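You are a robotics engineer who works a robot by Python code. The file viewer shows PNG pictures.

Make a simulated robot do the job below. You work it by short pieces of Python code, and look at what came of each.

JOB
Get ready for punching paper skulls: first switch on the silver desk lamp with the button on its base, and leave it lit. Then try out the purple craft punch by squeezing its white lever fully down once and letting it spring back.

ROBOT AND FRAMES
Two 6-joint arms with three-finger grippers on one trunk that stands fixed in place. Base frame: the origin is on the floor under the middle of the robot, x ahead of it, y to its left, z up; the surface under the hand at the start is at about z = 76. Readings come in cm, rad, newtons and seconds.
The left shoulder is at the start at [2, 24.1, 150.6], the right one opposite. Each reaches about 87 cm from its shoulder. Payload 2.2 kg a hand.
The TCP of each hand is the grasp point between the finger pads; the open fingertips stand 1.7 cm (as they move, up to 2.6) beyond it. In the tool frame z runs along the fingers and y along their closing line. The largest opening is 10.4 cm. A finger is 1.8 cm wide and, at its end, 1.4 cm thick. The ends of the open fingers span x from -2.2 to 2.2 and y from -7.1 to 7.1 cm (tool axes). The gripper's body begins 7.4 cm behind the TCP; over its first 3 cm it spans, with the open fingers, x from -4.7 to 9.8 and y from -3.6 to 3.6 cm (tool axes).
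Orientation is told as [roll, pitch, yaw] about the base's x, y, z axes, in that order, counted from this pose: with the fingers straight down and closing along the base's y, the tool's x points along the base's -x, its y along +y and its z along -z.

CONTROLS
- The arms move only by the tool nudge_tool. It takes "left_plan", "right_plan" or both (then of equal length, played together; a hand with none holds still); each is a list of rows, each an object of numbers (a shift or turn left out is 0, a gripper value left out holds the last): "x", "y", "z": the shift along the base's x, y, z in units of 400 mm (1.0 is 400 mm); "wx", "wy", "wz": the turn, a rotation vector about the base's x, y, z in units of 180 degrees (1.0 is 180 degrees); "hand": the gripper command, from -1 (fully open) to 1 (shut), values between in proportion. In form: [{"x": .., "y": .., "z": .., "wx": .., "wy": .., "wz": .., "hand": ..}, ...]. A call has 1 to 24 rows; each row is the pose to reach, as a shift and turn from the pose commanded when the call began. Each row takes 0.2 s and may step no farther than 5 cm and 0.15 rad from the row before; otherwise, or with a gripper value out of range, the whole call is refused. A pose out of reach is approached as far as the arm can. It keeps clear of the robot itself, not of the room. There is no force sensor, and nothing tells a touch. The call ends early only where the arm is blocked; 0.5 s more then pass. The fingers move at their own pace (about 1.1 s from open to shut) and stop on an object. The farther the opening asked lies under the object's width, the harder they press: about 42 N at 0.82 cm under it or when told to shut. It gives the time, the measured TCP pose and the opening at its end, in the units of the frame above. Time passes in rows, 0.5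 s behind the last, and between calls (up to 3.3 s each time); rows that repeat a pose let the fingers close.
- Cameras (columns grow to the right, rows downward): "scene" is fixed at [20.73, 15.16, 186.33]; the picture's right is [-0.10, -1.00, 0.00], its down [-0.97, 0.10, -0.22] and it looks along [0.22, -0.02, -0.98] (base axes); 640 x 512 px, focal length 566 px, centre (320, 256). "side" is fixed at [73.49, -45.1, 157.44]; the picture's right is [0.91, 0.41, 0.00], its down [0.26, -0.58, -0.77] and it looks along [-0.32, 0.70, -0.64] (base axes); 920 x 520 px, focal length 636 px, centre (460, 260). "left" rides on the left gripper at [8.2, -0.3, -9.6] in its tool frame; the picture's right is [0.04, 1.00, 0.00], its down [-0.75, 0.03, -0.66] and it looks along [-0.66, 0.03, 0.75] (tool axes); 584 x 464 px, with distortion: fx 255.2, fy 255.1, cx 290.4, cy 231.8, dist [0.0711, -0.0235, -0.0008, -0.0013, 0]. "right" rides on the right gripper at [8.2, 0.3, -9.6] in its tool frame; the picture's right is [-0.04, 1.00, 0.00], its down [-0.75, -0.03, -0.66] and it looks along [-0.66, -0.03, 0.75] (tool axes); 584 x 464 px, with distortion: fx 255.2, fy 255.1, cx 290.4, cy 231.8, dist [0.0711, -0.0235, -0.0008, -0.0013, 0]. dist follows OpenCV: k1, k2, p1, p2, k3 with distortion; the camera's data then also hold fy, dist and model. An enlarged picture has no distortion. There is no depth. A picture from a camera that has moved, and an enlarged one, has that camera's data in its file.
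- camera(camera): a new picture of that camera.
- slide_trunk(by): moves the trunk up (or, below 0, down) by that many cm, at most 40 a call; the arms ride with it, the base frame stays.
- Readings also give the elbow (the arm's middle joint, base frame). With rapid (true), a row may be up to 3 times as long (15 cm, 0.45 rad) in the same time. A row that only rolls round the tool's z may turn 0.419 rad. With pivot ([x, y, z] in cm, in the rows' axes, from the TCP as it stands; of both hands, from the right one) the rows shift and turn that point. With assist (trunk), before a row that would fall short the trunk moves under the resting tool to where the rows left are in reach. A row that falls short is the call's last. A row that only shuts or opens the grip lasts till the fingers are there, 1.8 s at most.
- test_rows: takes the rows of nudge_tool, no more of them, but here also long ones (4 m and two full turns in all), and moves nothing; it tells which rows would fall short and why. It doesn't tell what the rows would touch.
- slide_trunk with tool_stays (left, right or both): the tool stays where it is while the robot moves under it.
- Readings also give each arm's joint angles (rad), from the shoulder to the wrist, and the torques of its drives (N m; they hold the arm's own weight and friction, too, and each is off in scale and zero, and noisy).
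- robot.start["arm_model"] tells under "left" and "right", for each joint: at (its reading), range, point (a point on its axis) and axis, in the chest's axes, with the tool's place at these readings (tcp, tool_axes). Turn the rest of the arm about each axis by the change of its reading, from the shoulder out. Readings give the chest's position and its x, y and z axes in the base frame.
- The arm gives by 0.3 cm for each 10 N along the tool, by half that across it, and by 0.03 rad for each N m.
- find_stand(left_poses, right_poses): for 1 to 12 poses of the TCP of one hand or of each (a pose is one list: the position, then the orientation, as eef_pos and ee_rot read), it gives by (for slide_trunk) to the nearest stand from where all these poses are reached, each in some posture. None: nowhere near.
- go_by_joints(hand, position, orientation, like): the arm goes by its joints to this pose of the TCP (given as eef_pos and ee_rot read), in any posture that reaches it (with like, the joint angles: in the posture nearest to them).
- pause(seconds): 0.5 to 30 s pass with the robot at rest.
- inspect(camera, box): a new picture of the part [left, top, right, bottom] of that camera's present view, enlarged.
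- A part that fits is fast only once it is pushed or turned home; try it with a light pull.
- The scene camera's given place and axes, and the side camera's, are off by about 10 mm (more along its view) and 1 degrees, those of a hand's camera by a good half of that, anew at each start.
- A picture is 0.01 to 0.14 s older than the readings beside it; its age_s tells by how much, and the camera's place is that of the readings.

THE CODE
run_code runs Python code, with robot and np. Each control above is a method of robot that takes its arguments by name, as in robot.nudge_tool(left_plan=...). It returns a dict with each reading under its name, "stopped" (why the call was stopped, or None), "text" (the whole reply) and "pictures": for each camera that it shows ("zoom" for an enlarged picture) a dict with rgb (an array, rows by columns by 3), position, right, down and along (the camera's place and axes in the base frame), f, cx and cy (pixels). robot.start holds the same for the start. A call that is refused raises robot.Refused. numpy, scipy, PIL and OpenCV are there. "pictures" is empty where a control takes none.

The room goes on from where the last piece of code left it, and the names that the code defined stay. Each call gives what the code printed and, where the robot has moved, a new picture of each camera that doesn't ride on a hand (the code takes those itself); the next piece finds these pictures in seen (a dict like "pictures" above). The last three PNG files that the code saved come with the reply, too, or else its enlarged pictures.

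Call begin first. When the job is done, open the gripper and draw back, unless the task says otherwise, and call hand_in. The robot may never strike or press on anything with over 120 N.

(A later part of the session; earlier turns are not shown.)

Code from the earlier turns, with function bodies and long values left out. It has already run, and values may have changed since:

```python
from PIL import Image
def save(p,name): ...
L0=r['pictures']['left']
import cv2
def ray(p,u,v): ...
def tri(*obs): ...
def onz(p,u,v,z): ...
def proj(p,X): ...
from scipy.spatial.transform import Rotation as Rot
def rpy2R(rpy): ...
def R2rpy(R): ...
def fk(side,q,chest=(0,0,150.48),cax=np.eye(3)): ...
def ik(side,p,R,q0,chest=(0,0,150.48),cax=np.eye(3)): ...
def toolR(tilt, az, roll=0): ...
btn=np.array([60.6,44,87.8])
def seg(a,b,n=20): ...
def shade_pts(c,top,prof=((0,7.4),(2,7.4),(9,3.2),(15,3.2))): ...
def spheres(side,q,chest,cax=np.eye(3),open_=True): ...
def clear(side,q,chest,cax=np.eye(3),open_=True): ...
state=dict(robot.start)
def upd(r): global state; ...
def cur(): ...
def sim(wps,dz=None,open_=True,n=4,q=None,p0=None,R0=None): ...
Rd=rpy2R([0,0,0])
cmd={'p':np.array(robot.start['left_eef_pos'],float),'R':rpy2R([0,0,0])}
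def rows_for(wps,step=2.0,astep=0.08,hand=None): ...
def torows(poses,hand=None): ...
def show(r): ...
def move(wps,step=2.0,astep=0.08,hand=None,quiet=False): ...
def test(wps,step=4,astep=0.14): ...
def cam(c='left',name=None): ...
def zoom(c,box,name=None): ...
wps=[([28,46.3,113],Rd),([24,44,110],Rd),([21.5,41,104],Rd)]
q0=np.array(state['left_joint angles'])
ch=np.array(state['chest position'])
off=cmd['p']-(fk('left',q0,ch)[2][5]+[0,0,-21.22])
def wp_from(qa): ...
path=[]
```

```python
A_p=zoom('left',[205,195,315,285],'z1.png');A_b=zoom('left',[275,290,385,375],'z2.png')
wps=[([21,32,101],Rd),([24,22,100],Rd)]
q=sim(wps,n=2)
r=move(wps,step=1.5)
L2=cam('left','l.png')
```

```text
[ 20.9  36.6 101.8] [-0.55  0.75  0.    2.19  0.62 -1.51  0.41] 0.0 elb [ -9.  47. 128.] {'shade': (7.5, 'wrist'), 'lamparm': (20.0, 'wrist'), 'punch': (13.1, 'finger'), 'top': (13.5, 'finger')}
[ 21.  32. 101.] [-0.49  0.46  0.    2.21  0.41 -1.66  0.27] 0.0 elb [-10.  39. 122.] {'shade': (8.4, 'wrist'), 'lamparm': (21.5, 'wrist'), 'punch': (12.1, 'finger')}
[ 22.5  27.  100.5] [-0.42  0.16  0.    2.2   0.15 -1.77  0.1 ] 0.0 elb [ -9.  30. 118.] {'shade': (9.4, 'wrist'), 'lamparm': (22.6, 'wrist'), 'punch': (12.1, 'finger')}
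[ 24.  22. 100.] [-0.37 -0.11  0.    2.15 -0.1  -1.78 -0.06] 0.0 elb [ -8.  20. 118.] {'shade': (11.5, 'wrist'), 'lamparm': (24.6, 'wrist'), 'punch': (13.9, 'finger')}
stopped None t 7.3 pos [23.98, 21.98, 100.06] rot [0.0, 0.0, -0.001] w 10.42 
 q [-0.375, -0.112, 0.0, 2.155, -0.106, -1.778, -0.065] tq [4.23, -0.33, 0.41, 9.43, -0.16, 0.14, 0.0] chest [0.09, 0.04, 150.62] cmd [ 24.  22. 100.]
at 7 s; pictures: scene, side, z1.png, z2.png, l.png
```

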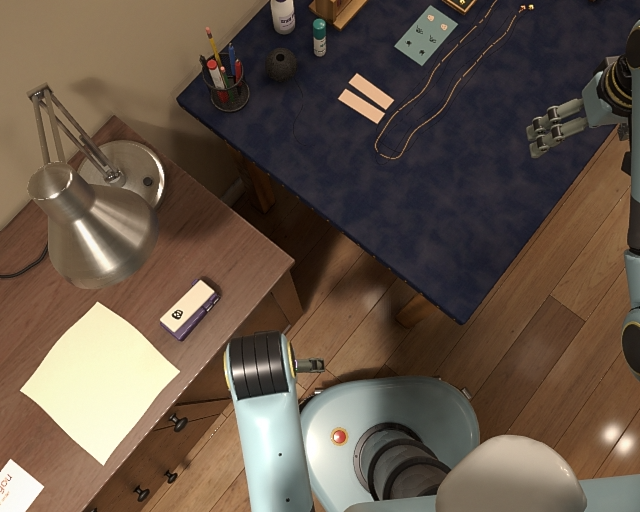

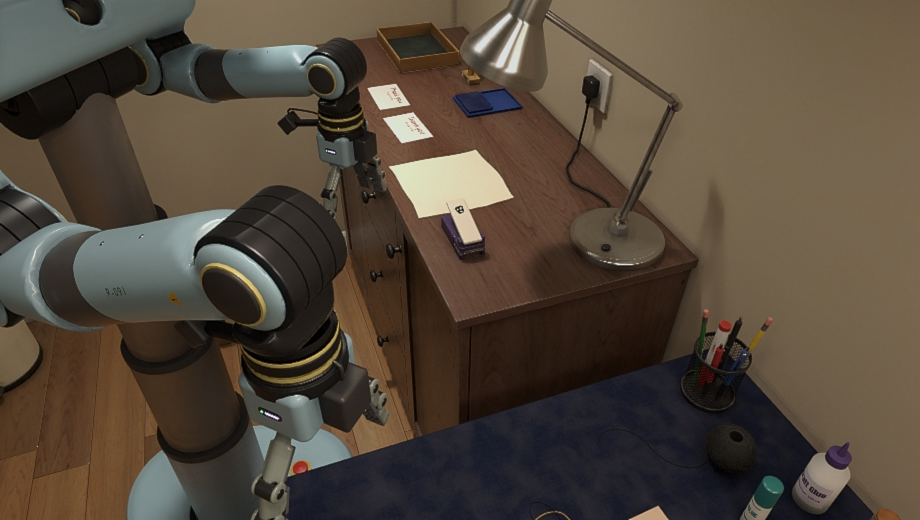

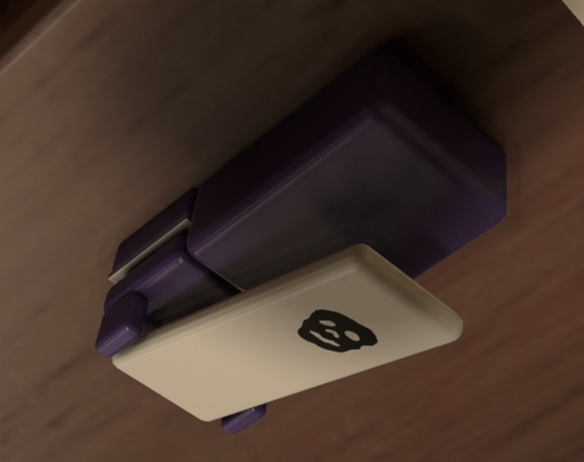

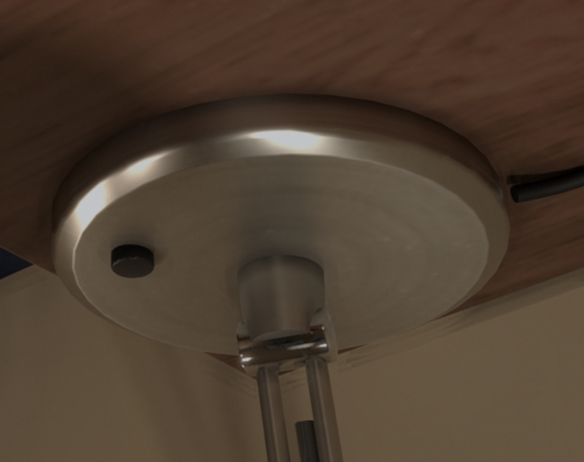

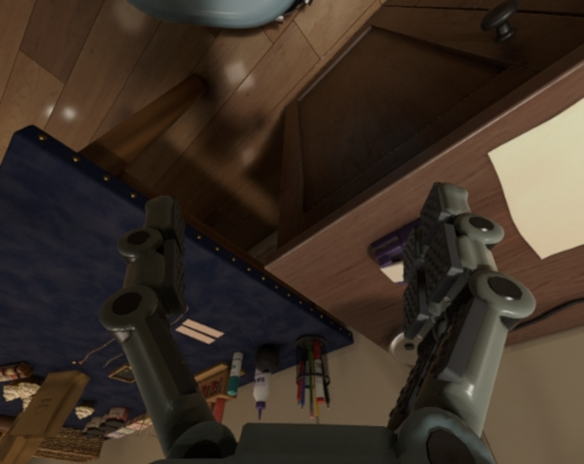

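```python
r=upd(robot.nudge_tool(left_plan=[{'hand':1.0}]));show(r)
B_p=zoom('left',[340,195,450,295],'z1.png');B_b=zoom('left',[375,305,475,385],'z2.png')
L2c=cam('left','l.png')
def Rtilt(tilt,yaw=0): return rpy2R([np.radians(tilt),0,np.radians(yaw)])
wps=[([40,20,100],Rtilt(15)),([48,27,100],Rtilt(42,-10))]
q=sim(wps,n=2,open_=False)
for dz in (-15,-20,-25):
  for tilt,yaw in ((35,-10),(42,-10),(42,-25),(50,-10)):
    R=Rtilt(tilt,yaw);print(dz,tilt,yaw,end=' ')
    sim([(btn-R[:,2]*2.5+[0,0,1],R)],dz=dz,open_=False,n=1,q=q)
```

```text
stopped None t 8.4 pos [23.86, 21.99, 99.88] rot [0.0, 0.002, -0.001] w 0.01 
 q [-0.375, -0.11, 0.0, 2.155, -0.103, -1.778, -0.063] tq [2.66, -1.08, 0.39, 10.32, -0.1, 0.04, -0.02] chest [0.08, 0.08, 150.62] cmd [ 24.  22. 100.]
[31.9 21.  99.9] [-0.14 -0.23  0.    1.93 -0.37 -1.77 -0.11] 0.0 elb [  0.  16. 117.] {'shade': (10.3, 'wrist'), 'lamparm': (22.8, 'wrist'), 'punch': (14.4, 'finger')}
[ 40.  20. 100.] [ 0.1  -0.28  0.    1.64 -0.55 -1.73 -0.06] 0.0 elb [  8.  15. 118.] {'shade': (11.6, 'body'), 'lamparm': (23.5, 'wrist'), 'punch': (13.8, 'finger'), 'top': (11.9, 'finger')}
[ 44.   23.5 100. ] [ 0.19 -0.27  0.    1.47 -0.76 -1.61 -0.09] 0.0 elb [ 11.  15. 119.] {'shade': (11.2, 'body'), 'lamparm': (24.0, 'body'), 'punch': (12.5, 'finger'), 'top': (11.5, 'finger')}
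[ 48.  27. 100.] [ 0.28 -0.24  0.    1.26 -0.96 -1.49 -0.06] 0.0 elb [ 14.  16. 119.] {'shade': (11.1, 'body'), 'lamparm': (23.5, 'body'), 'punch': (12.6, 'finger'), 'top': (11.5, 'finger')}
-15 35 -10 [60.4 42.6 90.8] [ 0.72  0.11  0.    0.83 -0.51 -1.41 -0.2 ] 0.0 elb [ 27.  28. 112.] {'shade': (4.1, 'fore'), 'lamparm': (4.0, 'finger'), 'punch': (11.7, 'cam'), 'top': (2.3, 'finger')}
-15 42 -10 [60.3 42.4 90.7] [ 0.71  0.07  0.    0.8  -0.67 -1.37 -0.13] 0.0 elb [ 26.  27. 111.] {'shade': (6.1, 'fore'), 'lamparm': (4.2, 'finger'), 'punch': (10.7, 'cam'), 'top': (2.1, 'finger')}
-15 42 -25 [59.9 42.5 90.7] [ 0.54  0.11  0.    1.08 -0.57 -1.29 -0.41] 0.0 elb [ 22.  28. 108.] {'shade': (6.4, 'fore'), 'lamparm': (4.2, 'finger'), 'punch': (10.1, 'cam'), 'top': (2.1, 'finger')}
-15 50 -10 [60.3 42.1 90.4] [ 0.7   0.03  0.    0.73 -0.86 -1.33 -0.02] 0.0 elb [ 26.  25. 111.] {'shade': (8.2, 'fore'), 'lamparm': (4.4, 'finger'), 'punch': (9.7, 'cam'), 'top': (1.9, 'finger')}
-20 35 -10 [60.4 42.6 90.8] [ 0.71  0.12  0.    1.   -0.5  -1.55 -0.28] 0.0 elb [ 27.  28. 107.] {'shade': (5.6, 'fore'), 'lamparm': (4.0, 'finger'), 'punch': (10.7, 'fore'), 'top': (2.3, 'finger')}
-20 42 -10 [60.3 42.4 90.7] [ 0.69  0.08  0.    0.99 -0.65 -1.51 -0.23] 0.0 elb [ 26.  27. 106.] {'shade': (7.8, 'fore'), 'lamparm': (4.2, 'finger'), 'punch': (10.6, 'fore'), 'top': (2.1, 'finger')}
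-20 42 -25 [59.9 42.5 90.7] [ 0.55  0.12  0.    1.23 -0.54 -1.42 -0.49] 0.0 elb [ 22.  28. 103.] {'shade': (7.2, 'wrist'), 'lamparm': (4.2, 'finger'), 'punch': (8.6, 'fore'), 'top': (2.1, 'finger')}
-20 50 -10 [60.3 42.1 90.4] [ 0.67  0.04  0.    0.95 -0.83 -1.45 -0.16] 0.0 elb [ 26.  25. 106.] {'shade': (10.3, 'fore'), 'lamparm': (4.4, 'finger'), 'punch': (9.7, 'cam'), 'top': (1.9, 'finger')}
-25 35 -10 [60.4 42.6 90.8] [ 0.74  0.13  0.    1.12 -0.5  -1.67 -0.35] 0.0 elb [ 27.  28. 102.] {'shade': (6.8, 'fore'), 'lamparm': (4.0, 'finger'), 'punch': (7.4, 'fore'), 'top': (2.3, 'finger')}
-25 42 -10 [60.3 42.4 90.7] [ 0.71  0.08  0.    1.12 -0.65 -1.62 -0.33] 0.0 elb [ 26.  27. 101.] {'shade': (9.0, 'fore'), 'lamparm': (4.2, 'finger'), 'punch': (7.6, 'fore'), 'top': (2.1, 'finger')}
-25 42 -25 [59.9 42.5 90.7] [ 0.58  0.12  0.    1.34 -0.53 -1.54 -0.57] 0.0 elb [23. 28. 99.] {'shade': (7.2, 'wrist'), 'lamparm': (4.2, 'finger'), 'punch': (6.0, 'fore'), 'top': (2.1, 'finger')}
-25 50 -10 [60.3 42.1 90.4] [ 0.68  0.04  0.    1.1  -0.82 -1.56 -0.28] 0.0 elb [ 26.  25. 101.] {'shade': (11.6, 'fore'), 'lamparm': (4.4, 'finger'), 'punch': (7.6, 'fore'), 'top': (1.9, 'finger')}
at 8 s; pictures: scene, side, z1.png, z2.png, l.png
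```

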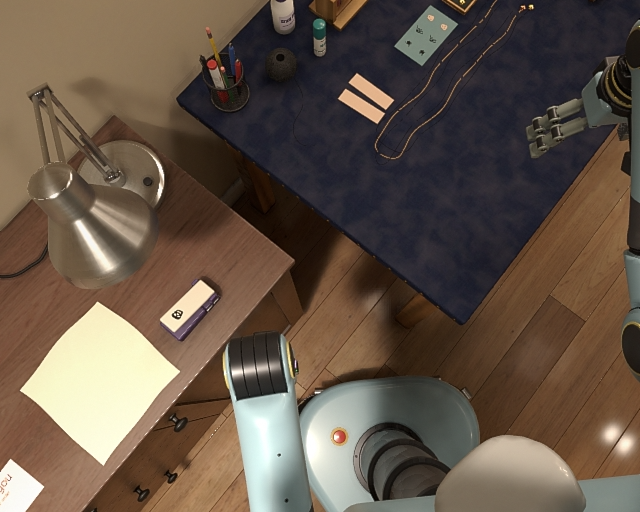

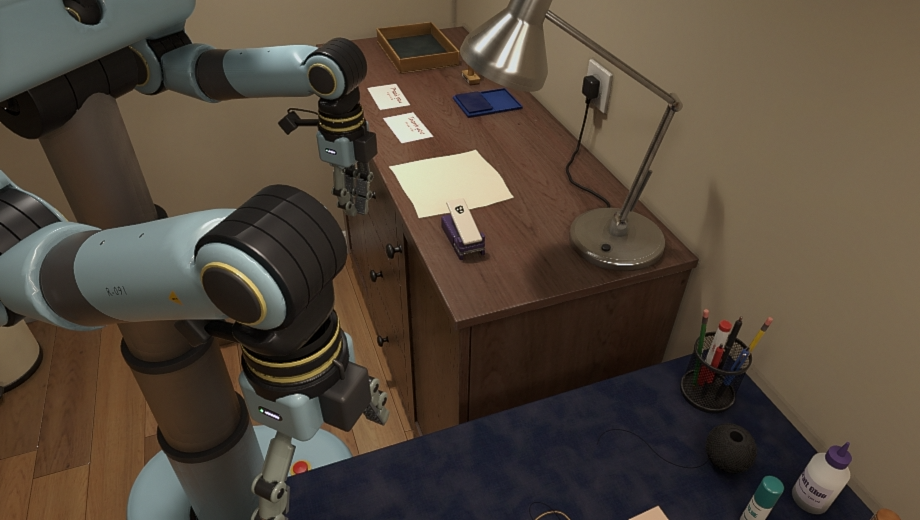

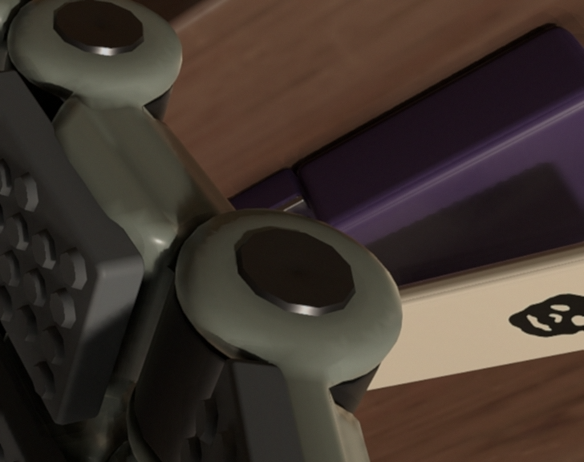

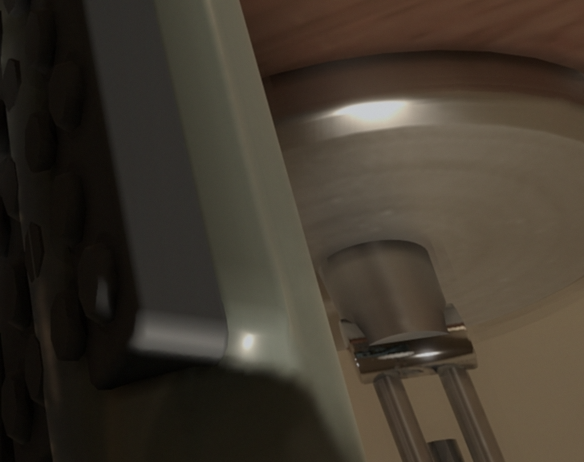

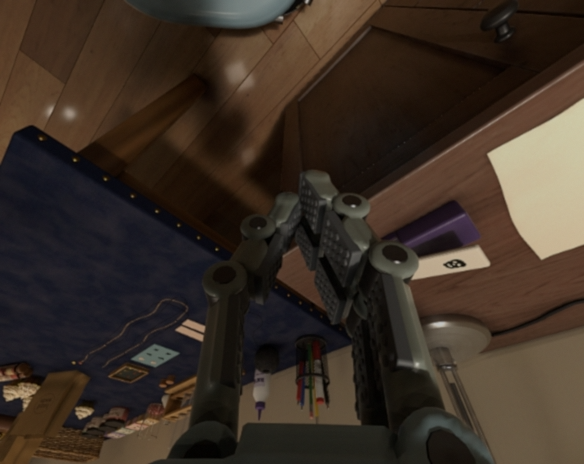

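```python
r=move(wps,step=2.0)
r=upd(robot.slide_trunk(by=-6,tool_stays='left'));show(r);print(r['text'])
```

```text
stopped None t 9.3 pos [26.39, 21.81, 100.0] rot [0.041, 0.002, 0.0] w 0.01 
 q [-0.3, -0.154, 0.0, 2.096, -0.192, -1.787, -0.087] tq [4.45, -1.87, 0.64, 9.93, -0.15, 0.29, -0.05] chest [0.07, -0.09, 150.52] cmd [ 48.  27. 100.]
stopped None t 9.7 pos [26.42, 21.79, 100.0] rot [0.041, 0.0, 0.0] w 0.01 
 q [-0.302, -0.154, 0.0, 2.098, -0.192, -1.787, -0.089] tq [3.98, -2.49, 0.21, 9.97, -0.17, 0.14, -0.07] chest [0.11, -0.1, 150.52] cmd [ 48.  27. 100.]
time_s: 9.7
left_eef_pos: [26.42, 21.79, 100.0]
left_ee_rot: [0.041, 0.0, 0.0]
left_gripper_width: 0.01
left_joint angles: [-0.302, -0.154, 0.0, 2.098, -0.192, -1.787, -0.089]
left_joint torques: [3.98, -2.49, 0.21, 9.97, -0.17, 0.14, -0.07]
left_elbow: [-4.9, 18.91, 117.22]
left hand out of reach, approached as far as the arm can: row 1
right_eef_pos: [51.44, -24.1, 111.65]
right_ee_rot: [0.001, 0.001, 0.0]
right_gripper_width: 10.4
right_joint angles: [0.515, 0.0, 0.0, 1.496, 0.0, -2.009, 0.0]
right_joint torques: [25.74, -0.11, 0.23, 5.65, 0.0, 0.06, -0.05]
right_elbow: [21.29, -23.99, 121.94]
trunk travel left (down, up): [-69.7, 4.5]
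chest position: [0.11, -0.1, 150.52]
chest axes: [[1.0, 0.0, -0.0006], [0.0, 1.0, 0.0], [0.0006, 0.0, 1.0]]
at 10 s; pictures: scene, side
```

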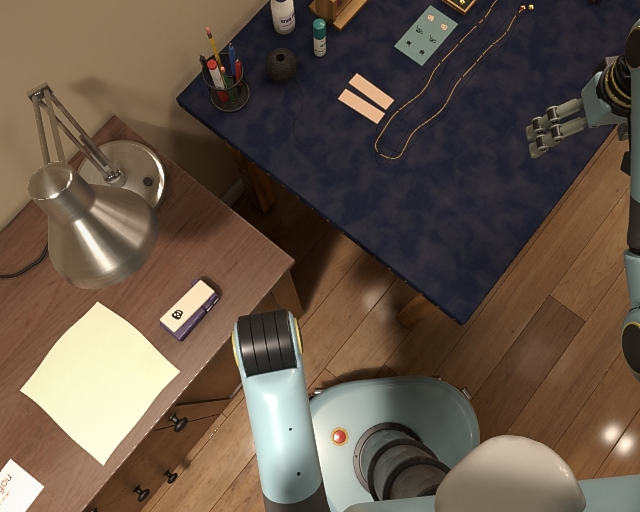

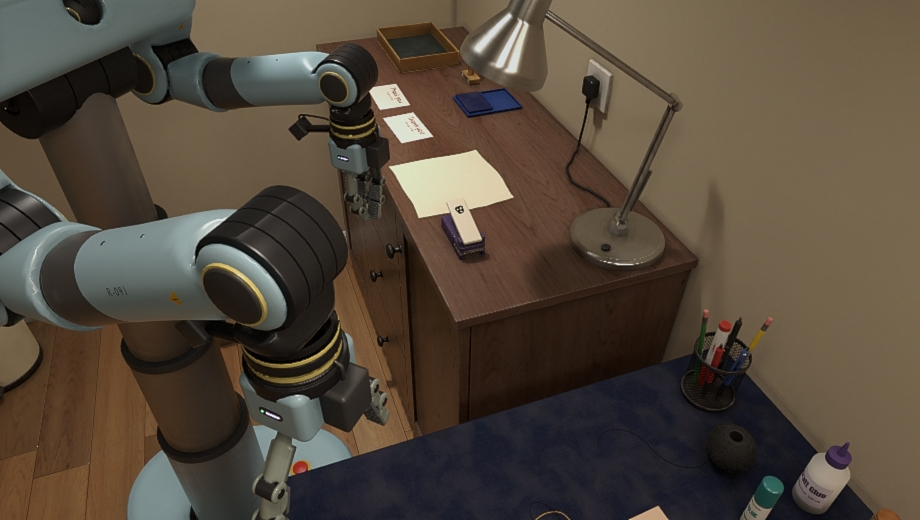

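```python
cmd['p'],cmd['R']=cur()
def move(wps,step=2.0,astep=0.08,hand=None,quiet=False):
    poses=rows_for(wps,step,astep)
    while poses:
        ch,poses=poses[:24],poses[24:]
        r=upd(robot.nudge_tool(left_plan=torows(ch,hand)))
        if r['stopped'] or 'out of reach' in r['text'] or 'short' in r['text']:
            print('!!!',r['text']);cmd['p'],cmd['R']=cur();return None
        cmd['p'],cmd['R']=ch[-1][0].copy(),ch[-1][1].copy()
    if not quiet: show(r)
    return r
def W(w,rpy):
    R=rpy2R(np.radians(rpy));return (np.array(w)+R[:,2]*21.2,R)
wps=[W([28,23.5,117],[5,-20,0]),W([33,23.5,111],[15,-42,0]),W([46,23.5,110],[28,-38,0])]
q=sim(wps,n=3,open_=False)
test(wps,2.5)
p0,R0_=wps[-1]
q2=sim([wps[-1]],dz=-20,n=1,q=q,p0=p0,R0=R0_,open_=False)
wps2=[W([54,24,110],[38,-15,-5]),W([57.5,25.5,110],[42,0,-10])]
q2=sim(wps2,dz=-20,n=3,q=q2,p0=p0,R0=R0_,open_=False)
```

```text
[29.4 23.  99.1] [-0.29 -0.1   0.    2.06 -0.15 -1.65 -0.05] 0.0 elb [ -5.  21. 117.] {'shade': (9.7, 'wrist'), 'lamparm': (23.0, 'wrist'), 'punch': (13.7, 'finger')}
[32.3 24.2 98.1] [-0.28 -0.06  0.    2.   -0.12 -1.49 -0.02] 0.0 elb [ -4.  22. 117.] {'shade': (8.7, 'wrist'), 'lamparm': (22.3, 'wrist'), 'punch': (10.9, 'finger')}
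[35.2 25.3 97.2] [-0.26 -0.02  0.    1.94 -0.11 -1.33  0.01] 0.0 elb [ -4.  23. 117.] {'shade': (7.8, 'wrist'), 'lamparm': (21.7, 'wrist'), 'punch': (8.4, 'finger'), 'top': (8.9, 'finger')}
[39.  26.6 96.7] [-0.22 -0.02  0.    1.85 -0.17 -1.16  0.07] 0.0 elb [ -2.  23. 116.] {'shade': (7.3, 'wrist'), 'lamparm': (21.4, 'wrist'), 'punch': (6.9, 'finger'), 'top': (8.4, 'finger')}
[42.9 27.8 96.2] [-0.17 -0.02  0.    1.74 -0.26 -0.99  0.14] 0.0 elb [ -1.  23. 116.] {'shade': (7.2, 'wrist'), 'lamparm': (21.2, 'wrist'), 'punch': (7.2, 'finger'), 'top': (8.0, 'finger')}
[46.7 29.  95.8] [-0.1  -0.01  0.    1.61 -0.38 -0.81  0.26] 0.0 elb [  2.  24. 116.] {'shade': (7.4, 'wrist'), 'lamparm': (21.3, 'wrist'), 'punch': (8.1, 'cam'), 'top': (7.6, 'finger')}
[50.3 30.5 95.6] [ 0.02 -0.01  0.    1.47 -0.48 -0.84  0.32] 0.0 elb [  6.  24. 116.] {'shade': (6.2, 'wrist'), 'lamparm': (19.4, 'finger'), 'punch': (6.9, 'cam'), 'top': (7.4, 'finger')}
[53.9 32.  95.4] [ 0.16 -0.01  0.    1.3  -0.58 -0.85  0.4 ] 0.0 elb [ 10.  24. 117.] {'shade': (5.7, 'wrist'), 'lamparm': (16.5, 'finger'), 'punch': (7.0, 'cam'), 'top': (7.2, 'finger')}
[57.5 33.5 95.2] [ 0.31 -0.01  0.    1.08 -0.69 -0.85  0.49] 0.0 elb [ 15.  24. 119.] {'shade': (6.1, 'wrist'), 'lamparm': (14.0, 'finger'), 'punch': (8.3, 'cam'), 'top': (7.0, 'finger')}
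every row is in reach
[57.5 33.5 95.2] [ 0.33 -0.02  0.    1.68 -0.52 -1.38  0.1 ] 0.0 elb [16. 23. 99.] {'shade': (6.1, 'wrist'), 'lamparm': (14.0, 'finger'), 'punch': (8.3, 'cam'), 'top': (7.0, 'finger')}
[58.2 34.5 94.8] [ 0.41 -0.01  0.    1.58 -0.55 -1.46  0.03] 0.0 elb [ 18.  24. 100.] {'shade': (6.4, 'wrist'), 'lamparm': (12.7, 'finger'), 'punch': (8.9, 'cam'), 'top': (6.4, 'finger')}
[58.8 35.6 94.3] [ 0.49 -0.01  0.    1.46 -0.59 -1.52 -0.04] 0.0 elb [ 21.  24. 102.] {'shade': (7.4, 'wrist'), 'lamparm': (11.5, 'finger'), 'punch': (9.7, 'cam'), 'top': (5.9, 'finger')}
[59.4 36.6 93.9] [ 0.57 -0.    0.    1.32 -0.64 -1.56 -0.1 ] 0.0 elb [ 23.  24. 103.] {'shade': (8.4, 'fore'), 'lamparm': (10.3, 'finger'), 'punch': (10.7, 'cam'), 'top': (5.4, 'finger')}
[59.6 37.6 94. ] [ 0.6   0.01  0.    1.26 -0.65 -1.59 -0.16] 0.0 elb [ 24.  24. 104.] {'shade': (8.0, 'fore'), 'lamparm': (9.4, 'finger'), 'punch': (11.3, 'cam'), 'top': (5.5, 'finger')}
[59.8 38.5 94.1] [ 0.64  0.02  0.    1.19 -0.67 -1.6  -0.23] 0.0 elb [ 25.  25. 105.] {'shade': (7.8, 'fore'), 'lamparm': (8.5, 'finger'), 'punch': (12.1, 'cam'), 'top': (5.6, 'finger')}
[60.  39.5 94.2] [ 0.68  0.03  0.    1.12 -0.7  -1.62 -0.29] 0.0 elb [ 26.  25. 106.] {'shade': (7.5, 'fore'), 'lamparm': (7.5, 'finger'), 'punch': (12.3, 'fore'), 'top': (5.7, 'finger')}
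at 10 s; pictures: scene, side
```

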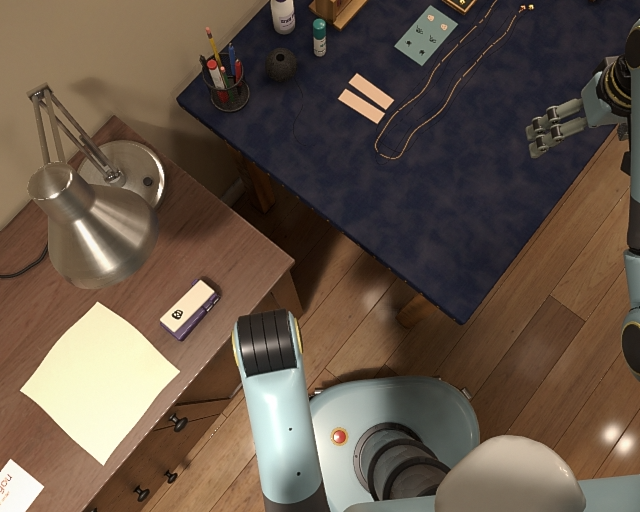

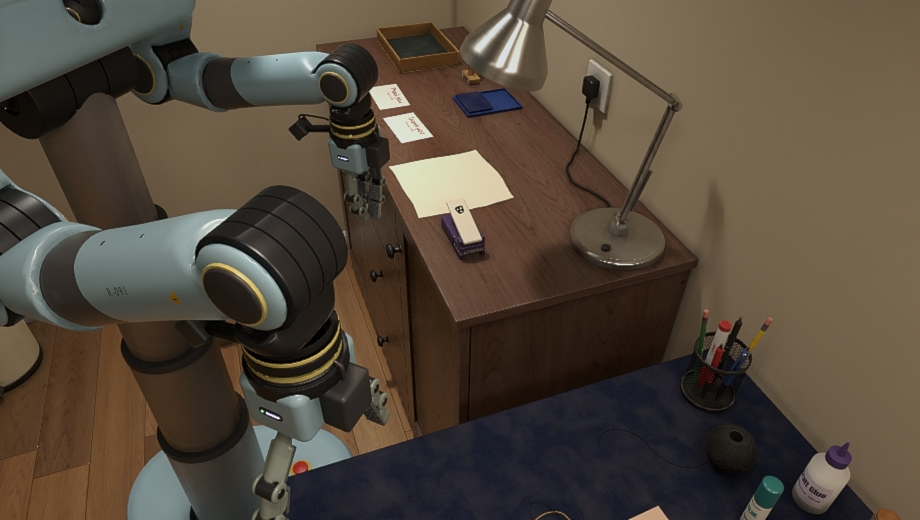

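```python
r=move(wps[:2],step=1.8)
if r:
    L3=cam('left','l3.png')
    r=move(wps[2:],step=1.8)
if r:
    r=upd(robot.slide_trunk(by=-5,tool_stays='left'));print(r['text'])
L4=cam('left','l.png')
```

```text
stopped None t 12.8 pos [46.72, 28.87, 95.86] rot [0.259, -0.733, 0.004] w 0.01 
 q [-0.103, -0.017, 0.0, 1.611, -0.38, -0.808, 0.257] tq [9.23, 1.54, 0.44, 10.94, -0.34, 1.05, -0.1] chest [-0.05, -0.09, 150.49] cmd [46.702 28.987 95.782]
stopped None t 14.6 pos [57.47, 33.33, 95.21] rot [0.49, -0.661, -0.002] w 0.01 
 q [0.309, -0.012, 0.0, 1.084, -0.686, -0.857, 0.485] tq [16.1, 1.32, 0.67, 10.89, -0.53, 0.72, -0.11] chest [-0.02, -0.09, 150.49] cmd [57.524 33.453 95.25 ]
time_s: 16.1
left_eef_pos: [57.45, 33.3, 95.18]
left_ee_rot: [0.487, -0.661, -0.002]
left_gripper_width: 0.01
left_joint angles: [0.276, -0.014, 0.0, 1.295, -0.606, -0.997, 0.351]
left_joint torques: [16.68, 1.14, 0.26, 10.91, -0.68, 1.02, -0.06]
left_elbow: [14.01, 23.77, 113.19]
right_eef_pos: [51.61, -24.15, 106.61]
right_ee_rot: [0.001, 0.001, 0.0]
right_gripper_width: 10.4
right_joint angles: [0.515, 0.0, 0.0, 1.501, -0.002, -2.014, 0.0]
right_joint torques: [25.12, -0.75, 0.4, 5.56, 0.01, 0.08, -0.05]
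right_elbow: [21.34, -23.92, 117.13]
trunk travel left (down, up): [-64.7, 9.5]
chest position: [0.14, -0.01, 145.45]
chest axes: [[1.0, 0.0, -0.0023], [0.0, 1.0, 0.0], [0.0023, 0.0, 1.0]]
at 16 s; pictures: scene, side, l3.png, l.png
```

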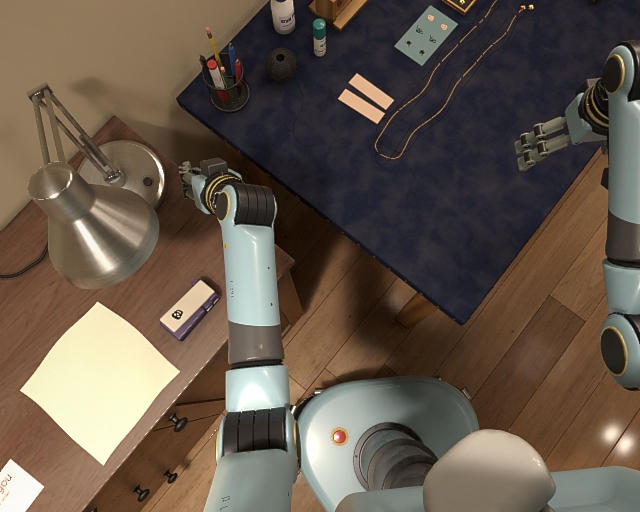

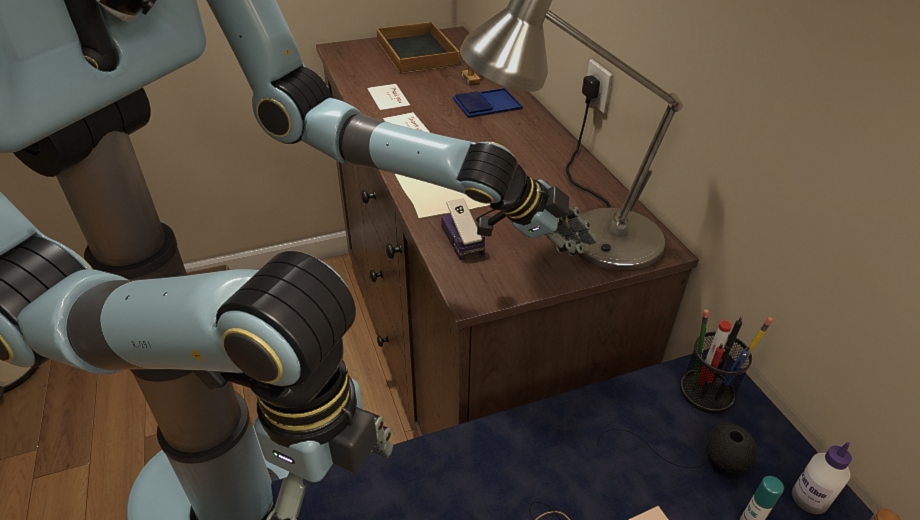

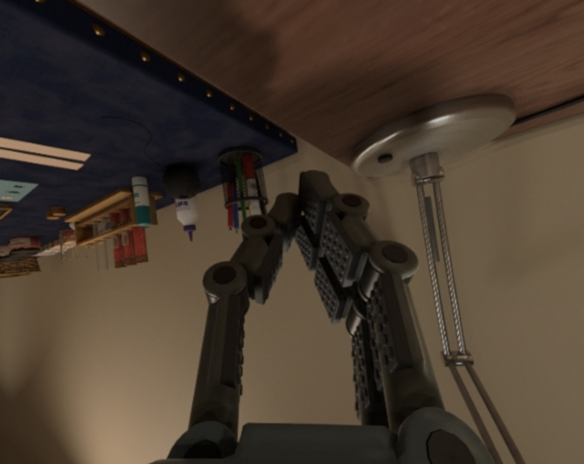

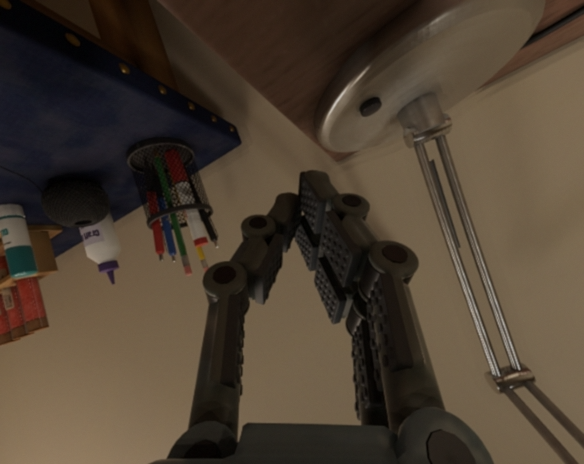

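```python
C_b=zoom('left',[325,60,415,150],'z1.png')
r=upd(robot.slide_trunk(by=-15,tool_stays='left'));show(r);print(r['right_eef_pos'],r['right_elbow'],r['left_elbow'],'reach' in r['text'])
cmd['p'],cmd['R']=cur()
q=sim(wps2,n=1,open_=False)
test(wps2,2)
```

```text
stopped None t 18.9 pos [57.44, 33.28, 95.24] rot [0.487, -0.661, -0.003] w 0.01 
 q [0.339, -0.021, 0.0, 1.712, -0.513, -1.391, 0.091] tq [16.53, 1.0, 0.66, 10.23, -0.66, 1.3, -0.04] chest [0.68, -0.02, 130.57] cmd [57.524 33.453 95.25 ]
[51.51, -24.02, 91.17] [21.26, -24.04, 101.62] [16.06, 23.32, 98.83] False
[59.4 36.6 93.9] [ 0.56 -0.    0.    1.35 -0.64 -1.57 -0.1 ] 0.0 elb [ 23.  24. 103.] {'shade': (8.4, 'fore'), 'lamparm': (10.3, 'finger'), 'punch': (10.7, 'cam'), 'top': (5.4, 'finger')}
[60.  39.5 94.2] [ 0.68  0.03  0.    1.16 -0.7  -1.63 -0.3 ] 0.0 elb [ 26.  25. 105.] {'shade': (7.6, 'fore'), 'lamparm': (7.5, 'finger'), 'punch': (12.0, 'fore'), 'top': (5.7, 'finger')}
every row is in reach
at 19 s; pictures: scene, side, z1.png
```

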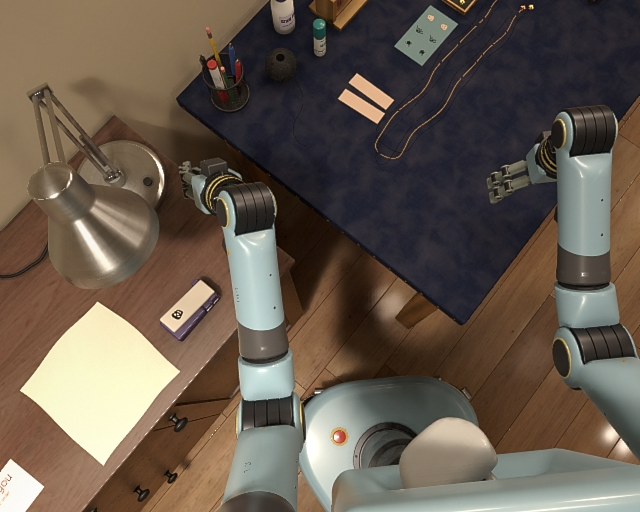

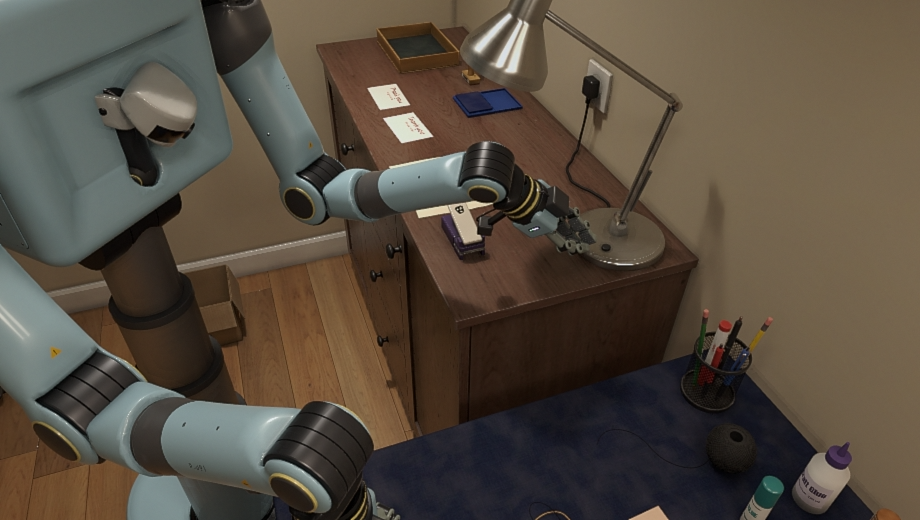

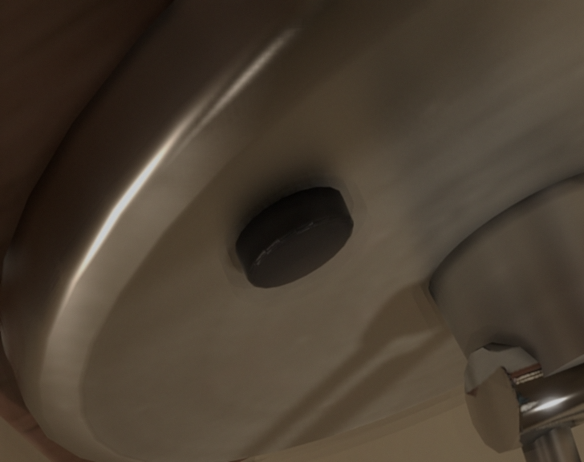

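```python
r=move(wps2,step=1.2,astep=0.06)
L5=cam('left','l.png')
u,v=proj(L5,btn);print(u,v)
E_b=zoom('left',[u-50,v-40,u+50,v+40],'z1.png')
E_d=zoom('side',[540,180,680,280],'z2.png')
```

```text
stopped None t 21.8 pos [59.9, 39.72, 94.24] rot [0.736, 0.002, -0.177] w 0.01 
 q [0.682, 0.031, 0.0, 1.155, -0.695, -1.63, -0.305] tq [21.43, 2.62, 0.43, 10.12, -0.94, 0.66, -0.05] chest [0.67, -0.01, 130.57] cmd [59.963 39.47  94.245]
273.66792562594804 159.25799055363404
at 22 s; pictures: scene, side, l.png, z1.png, z2.png
```

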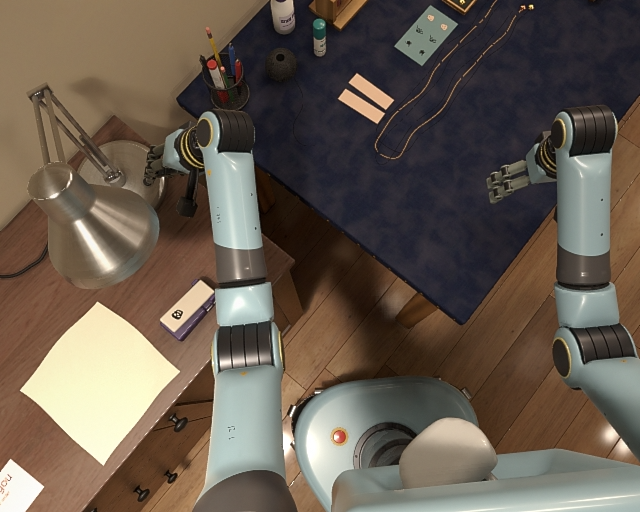

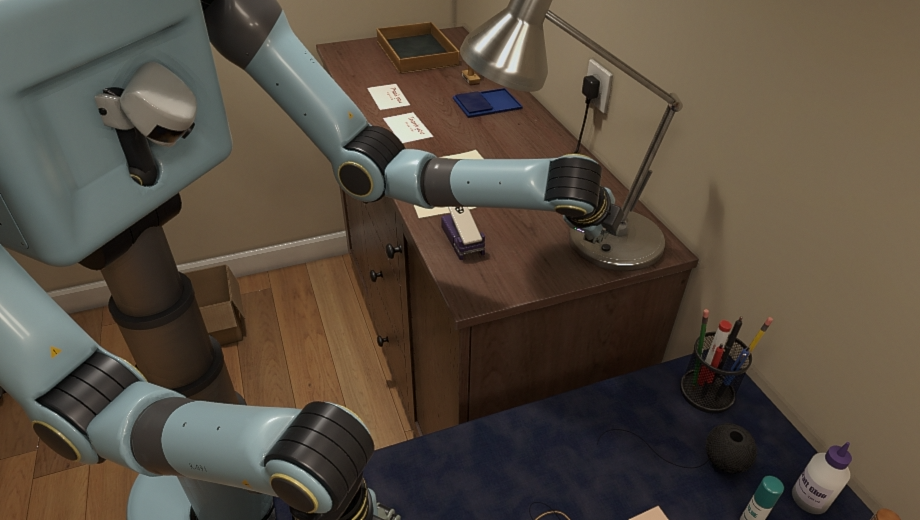

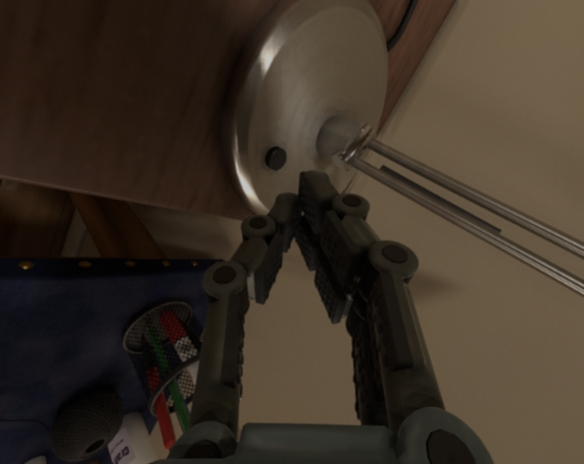

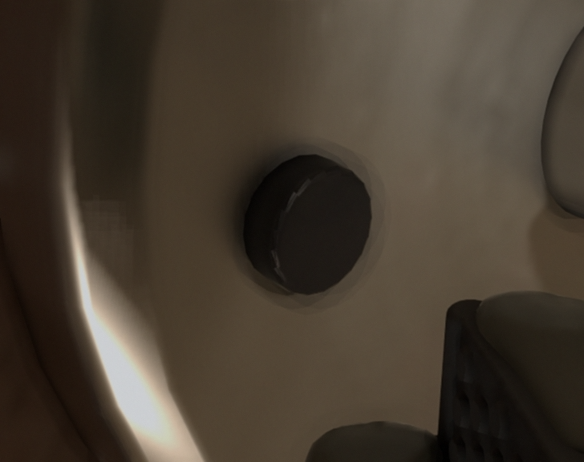

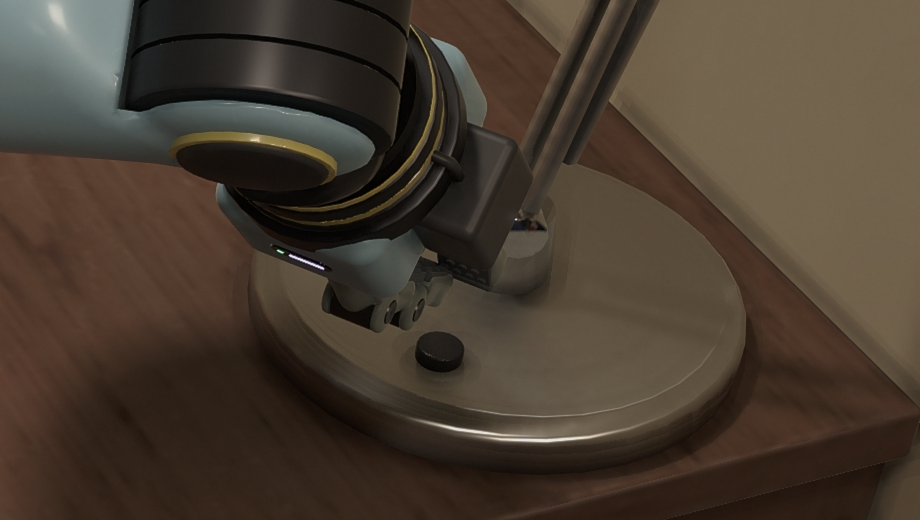

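```python
print(tri((C_b,300,252),(E_b,322,230)))
print(tri((C_b,300,252),(E_b,322,230),(A_b,132,267),(L3,385,160),(L0,270,254)))
F=zoom('left',[235,160,375,270],'z1.png')
G=zoom('scene',[120,130,200,205],'z2.png')
p,R=cur()
def totool_ray(P,u,v):
    o,d=ray(P,u,v);p,R=cur();return R.T@(o-p),R.T@d
im=np.clip(F['rgb'].astype(float)*2.2,0,255).astype(np.uint8)
for x,c in ((0.9,(0,255,0)),(-0.9,(255,0,0))):
    for y in (0,-1.4):
        for z in (0,1,2):
            u,v=proj(F,p+R@[x,y,z]);cv2.circle(im,(int(u),int(v)),2,c,-1)
Image.fromarray(im).resize((1168,928)).save('z1.png')
```

```text
(array([60.48, 44.3 , 88.05]), [0.15, 0.15])
(array([60.52, 44.49, 88.06]), [0.1, 0.27, 0.29, 0.28, 0.06])
at 22 s; pictures: z2.png, z1.png
```

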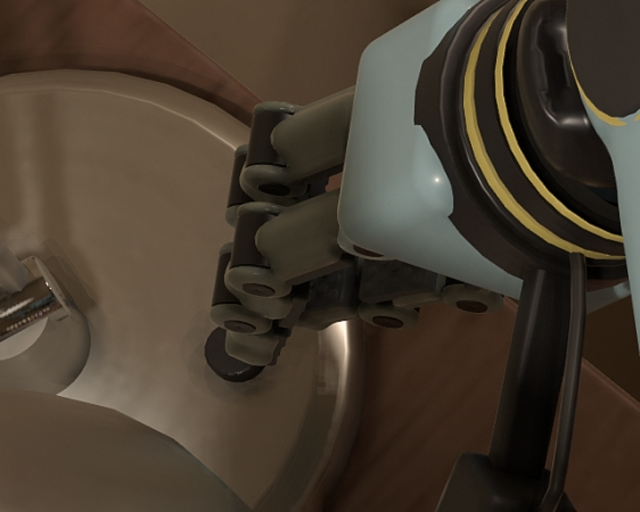

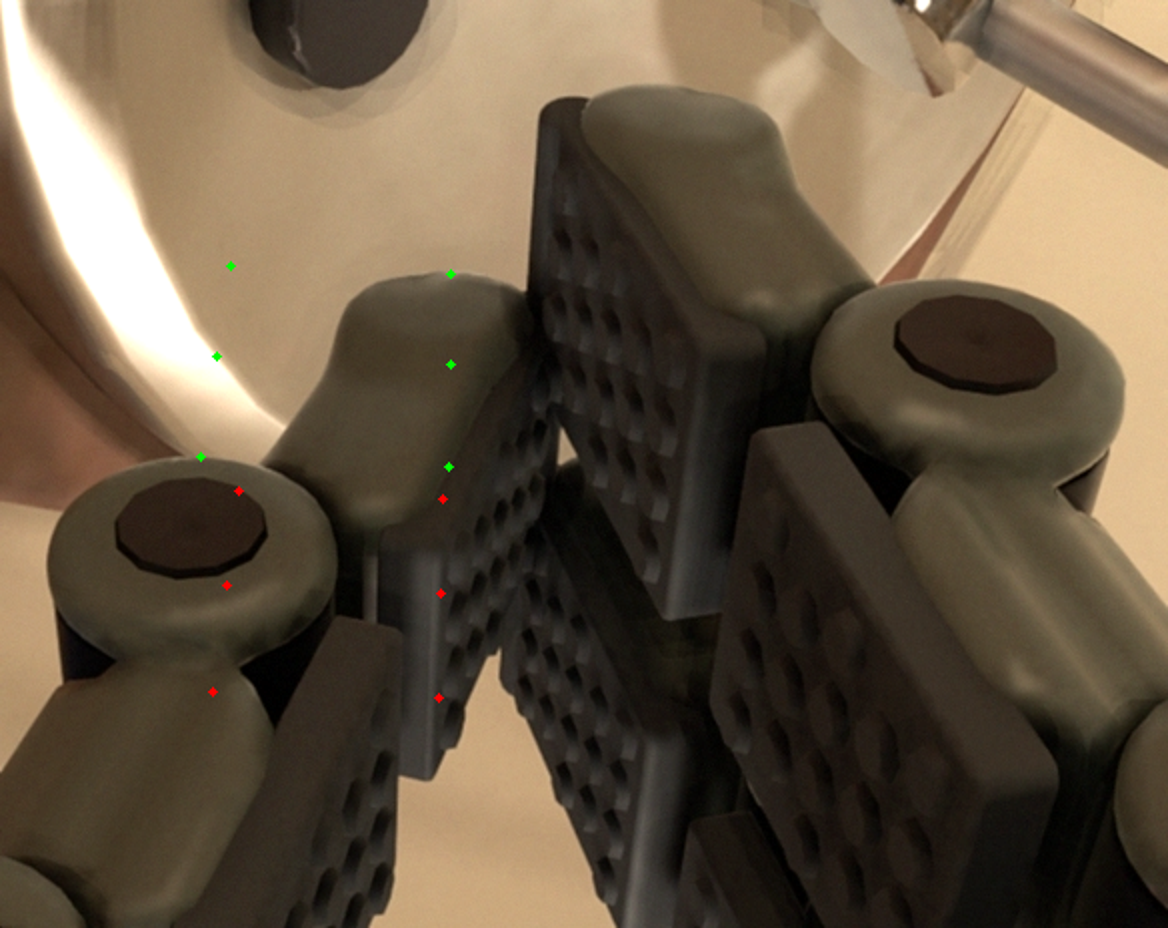

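```python
Rp=cmd['R'].copy()
tipoff=np.array([0,-0.5,1.85])
btn=np.array([60.5,44.35,88.05])
tgt=btn+[0,0,1.6]-Rp@tipoff
print(tgt)
sim([(tgt,Rp)],n=2,open_=False)
r=move([(tgt+[0,0,1.5],Rp),(tgt,Rp)],step=0.8)
L6=cam('left','l.png')
H_b=zoom('left',[225,135,365,245]);
Image.fromarray(np.clip(H_b['rgb']*2.0,0,255).astype(np.uint8)).resize((1168,928)).save('z1.png')
H_d=zoom('side',[560,200,660,280],'z2.png')
print(proj(H_b,btn)*2)
```

```text
[60.35  43.497 91.359]
[60.1 41.6 92.8] [ 0.68  0.07  0.    1.11 -0.66 -1.58 -0.28] 0.0 elb [ 26.  26. 105.] {'shade': (7.2, 'fore'), 'lamparm': (5.1, 'finger'), 'punch': (10.9, 'fore'), 'top': (4.3, 'finger')}
[60.3 43.5 91.4] [ 0.69  0.1   0.    1.04 -0.63 -1.53 -0.26] 0.0 elb [ 26.  28. 106.] {'shade': (7.0, 'fore'), 'lamparm': (3.1, 'finger'), 'punch': (10.1, 'fore'), 'top': (2.8, 'finger')}
stopped None t 24.0 pos [60.45, 43.66, 91.29] rot [0.736, 0.0, -0.177] w 0.01 
 q [0.689, 0.105, 0.0, 1.042, -0.63, -1.525, -0.267] tq [22.54, 4.35, 0.13, 9.73, -0.74, 0.39, -0.1] chest [0.67, -0.03, 130.57] cmd [60.35  43.497 91.359]
[282.368 493.455]
at 24 s; pictures: scene, side, l.png, z1.png, z2.png
```

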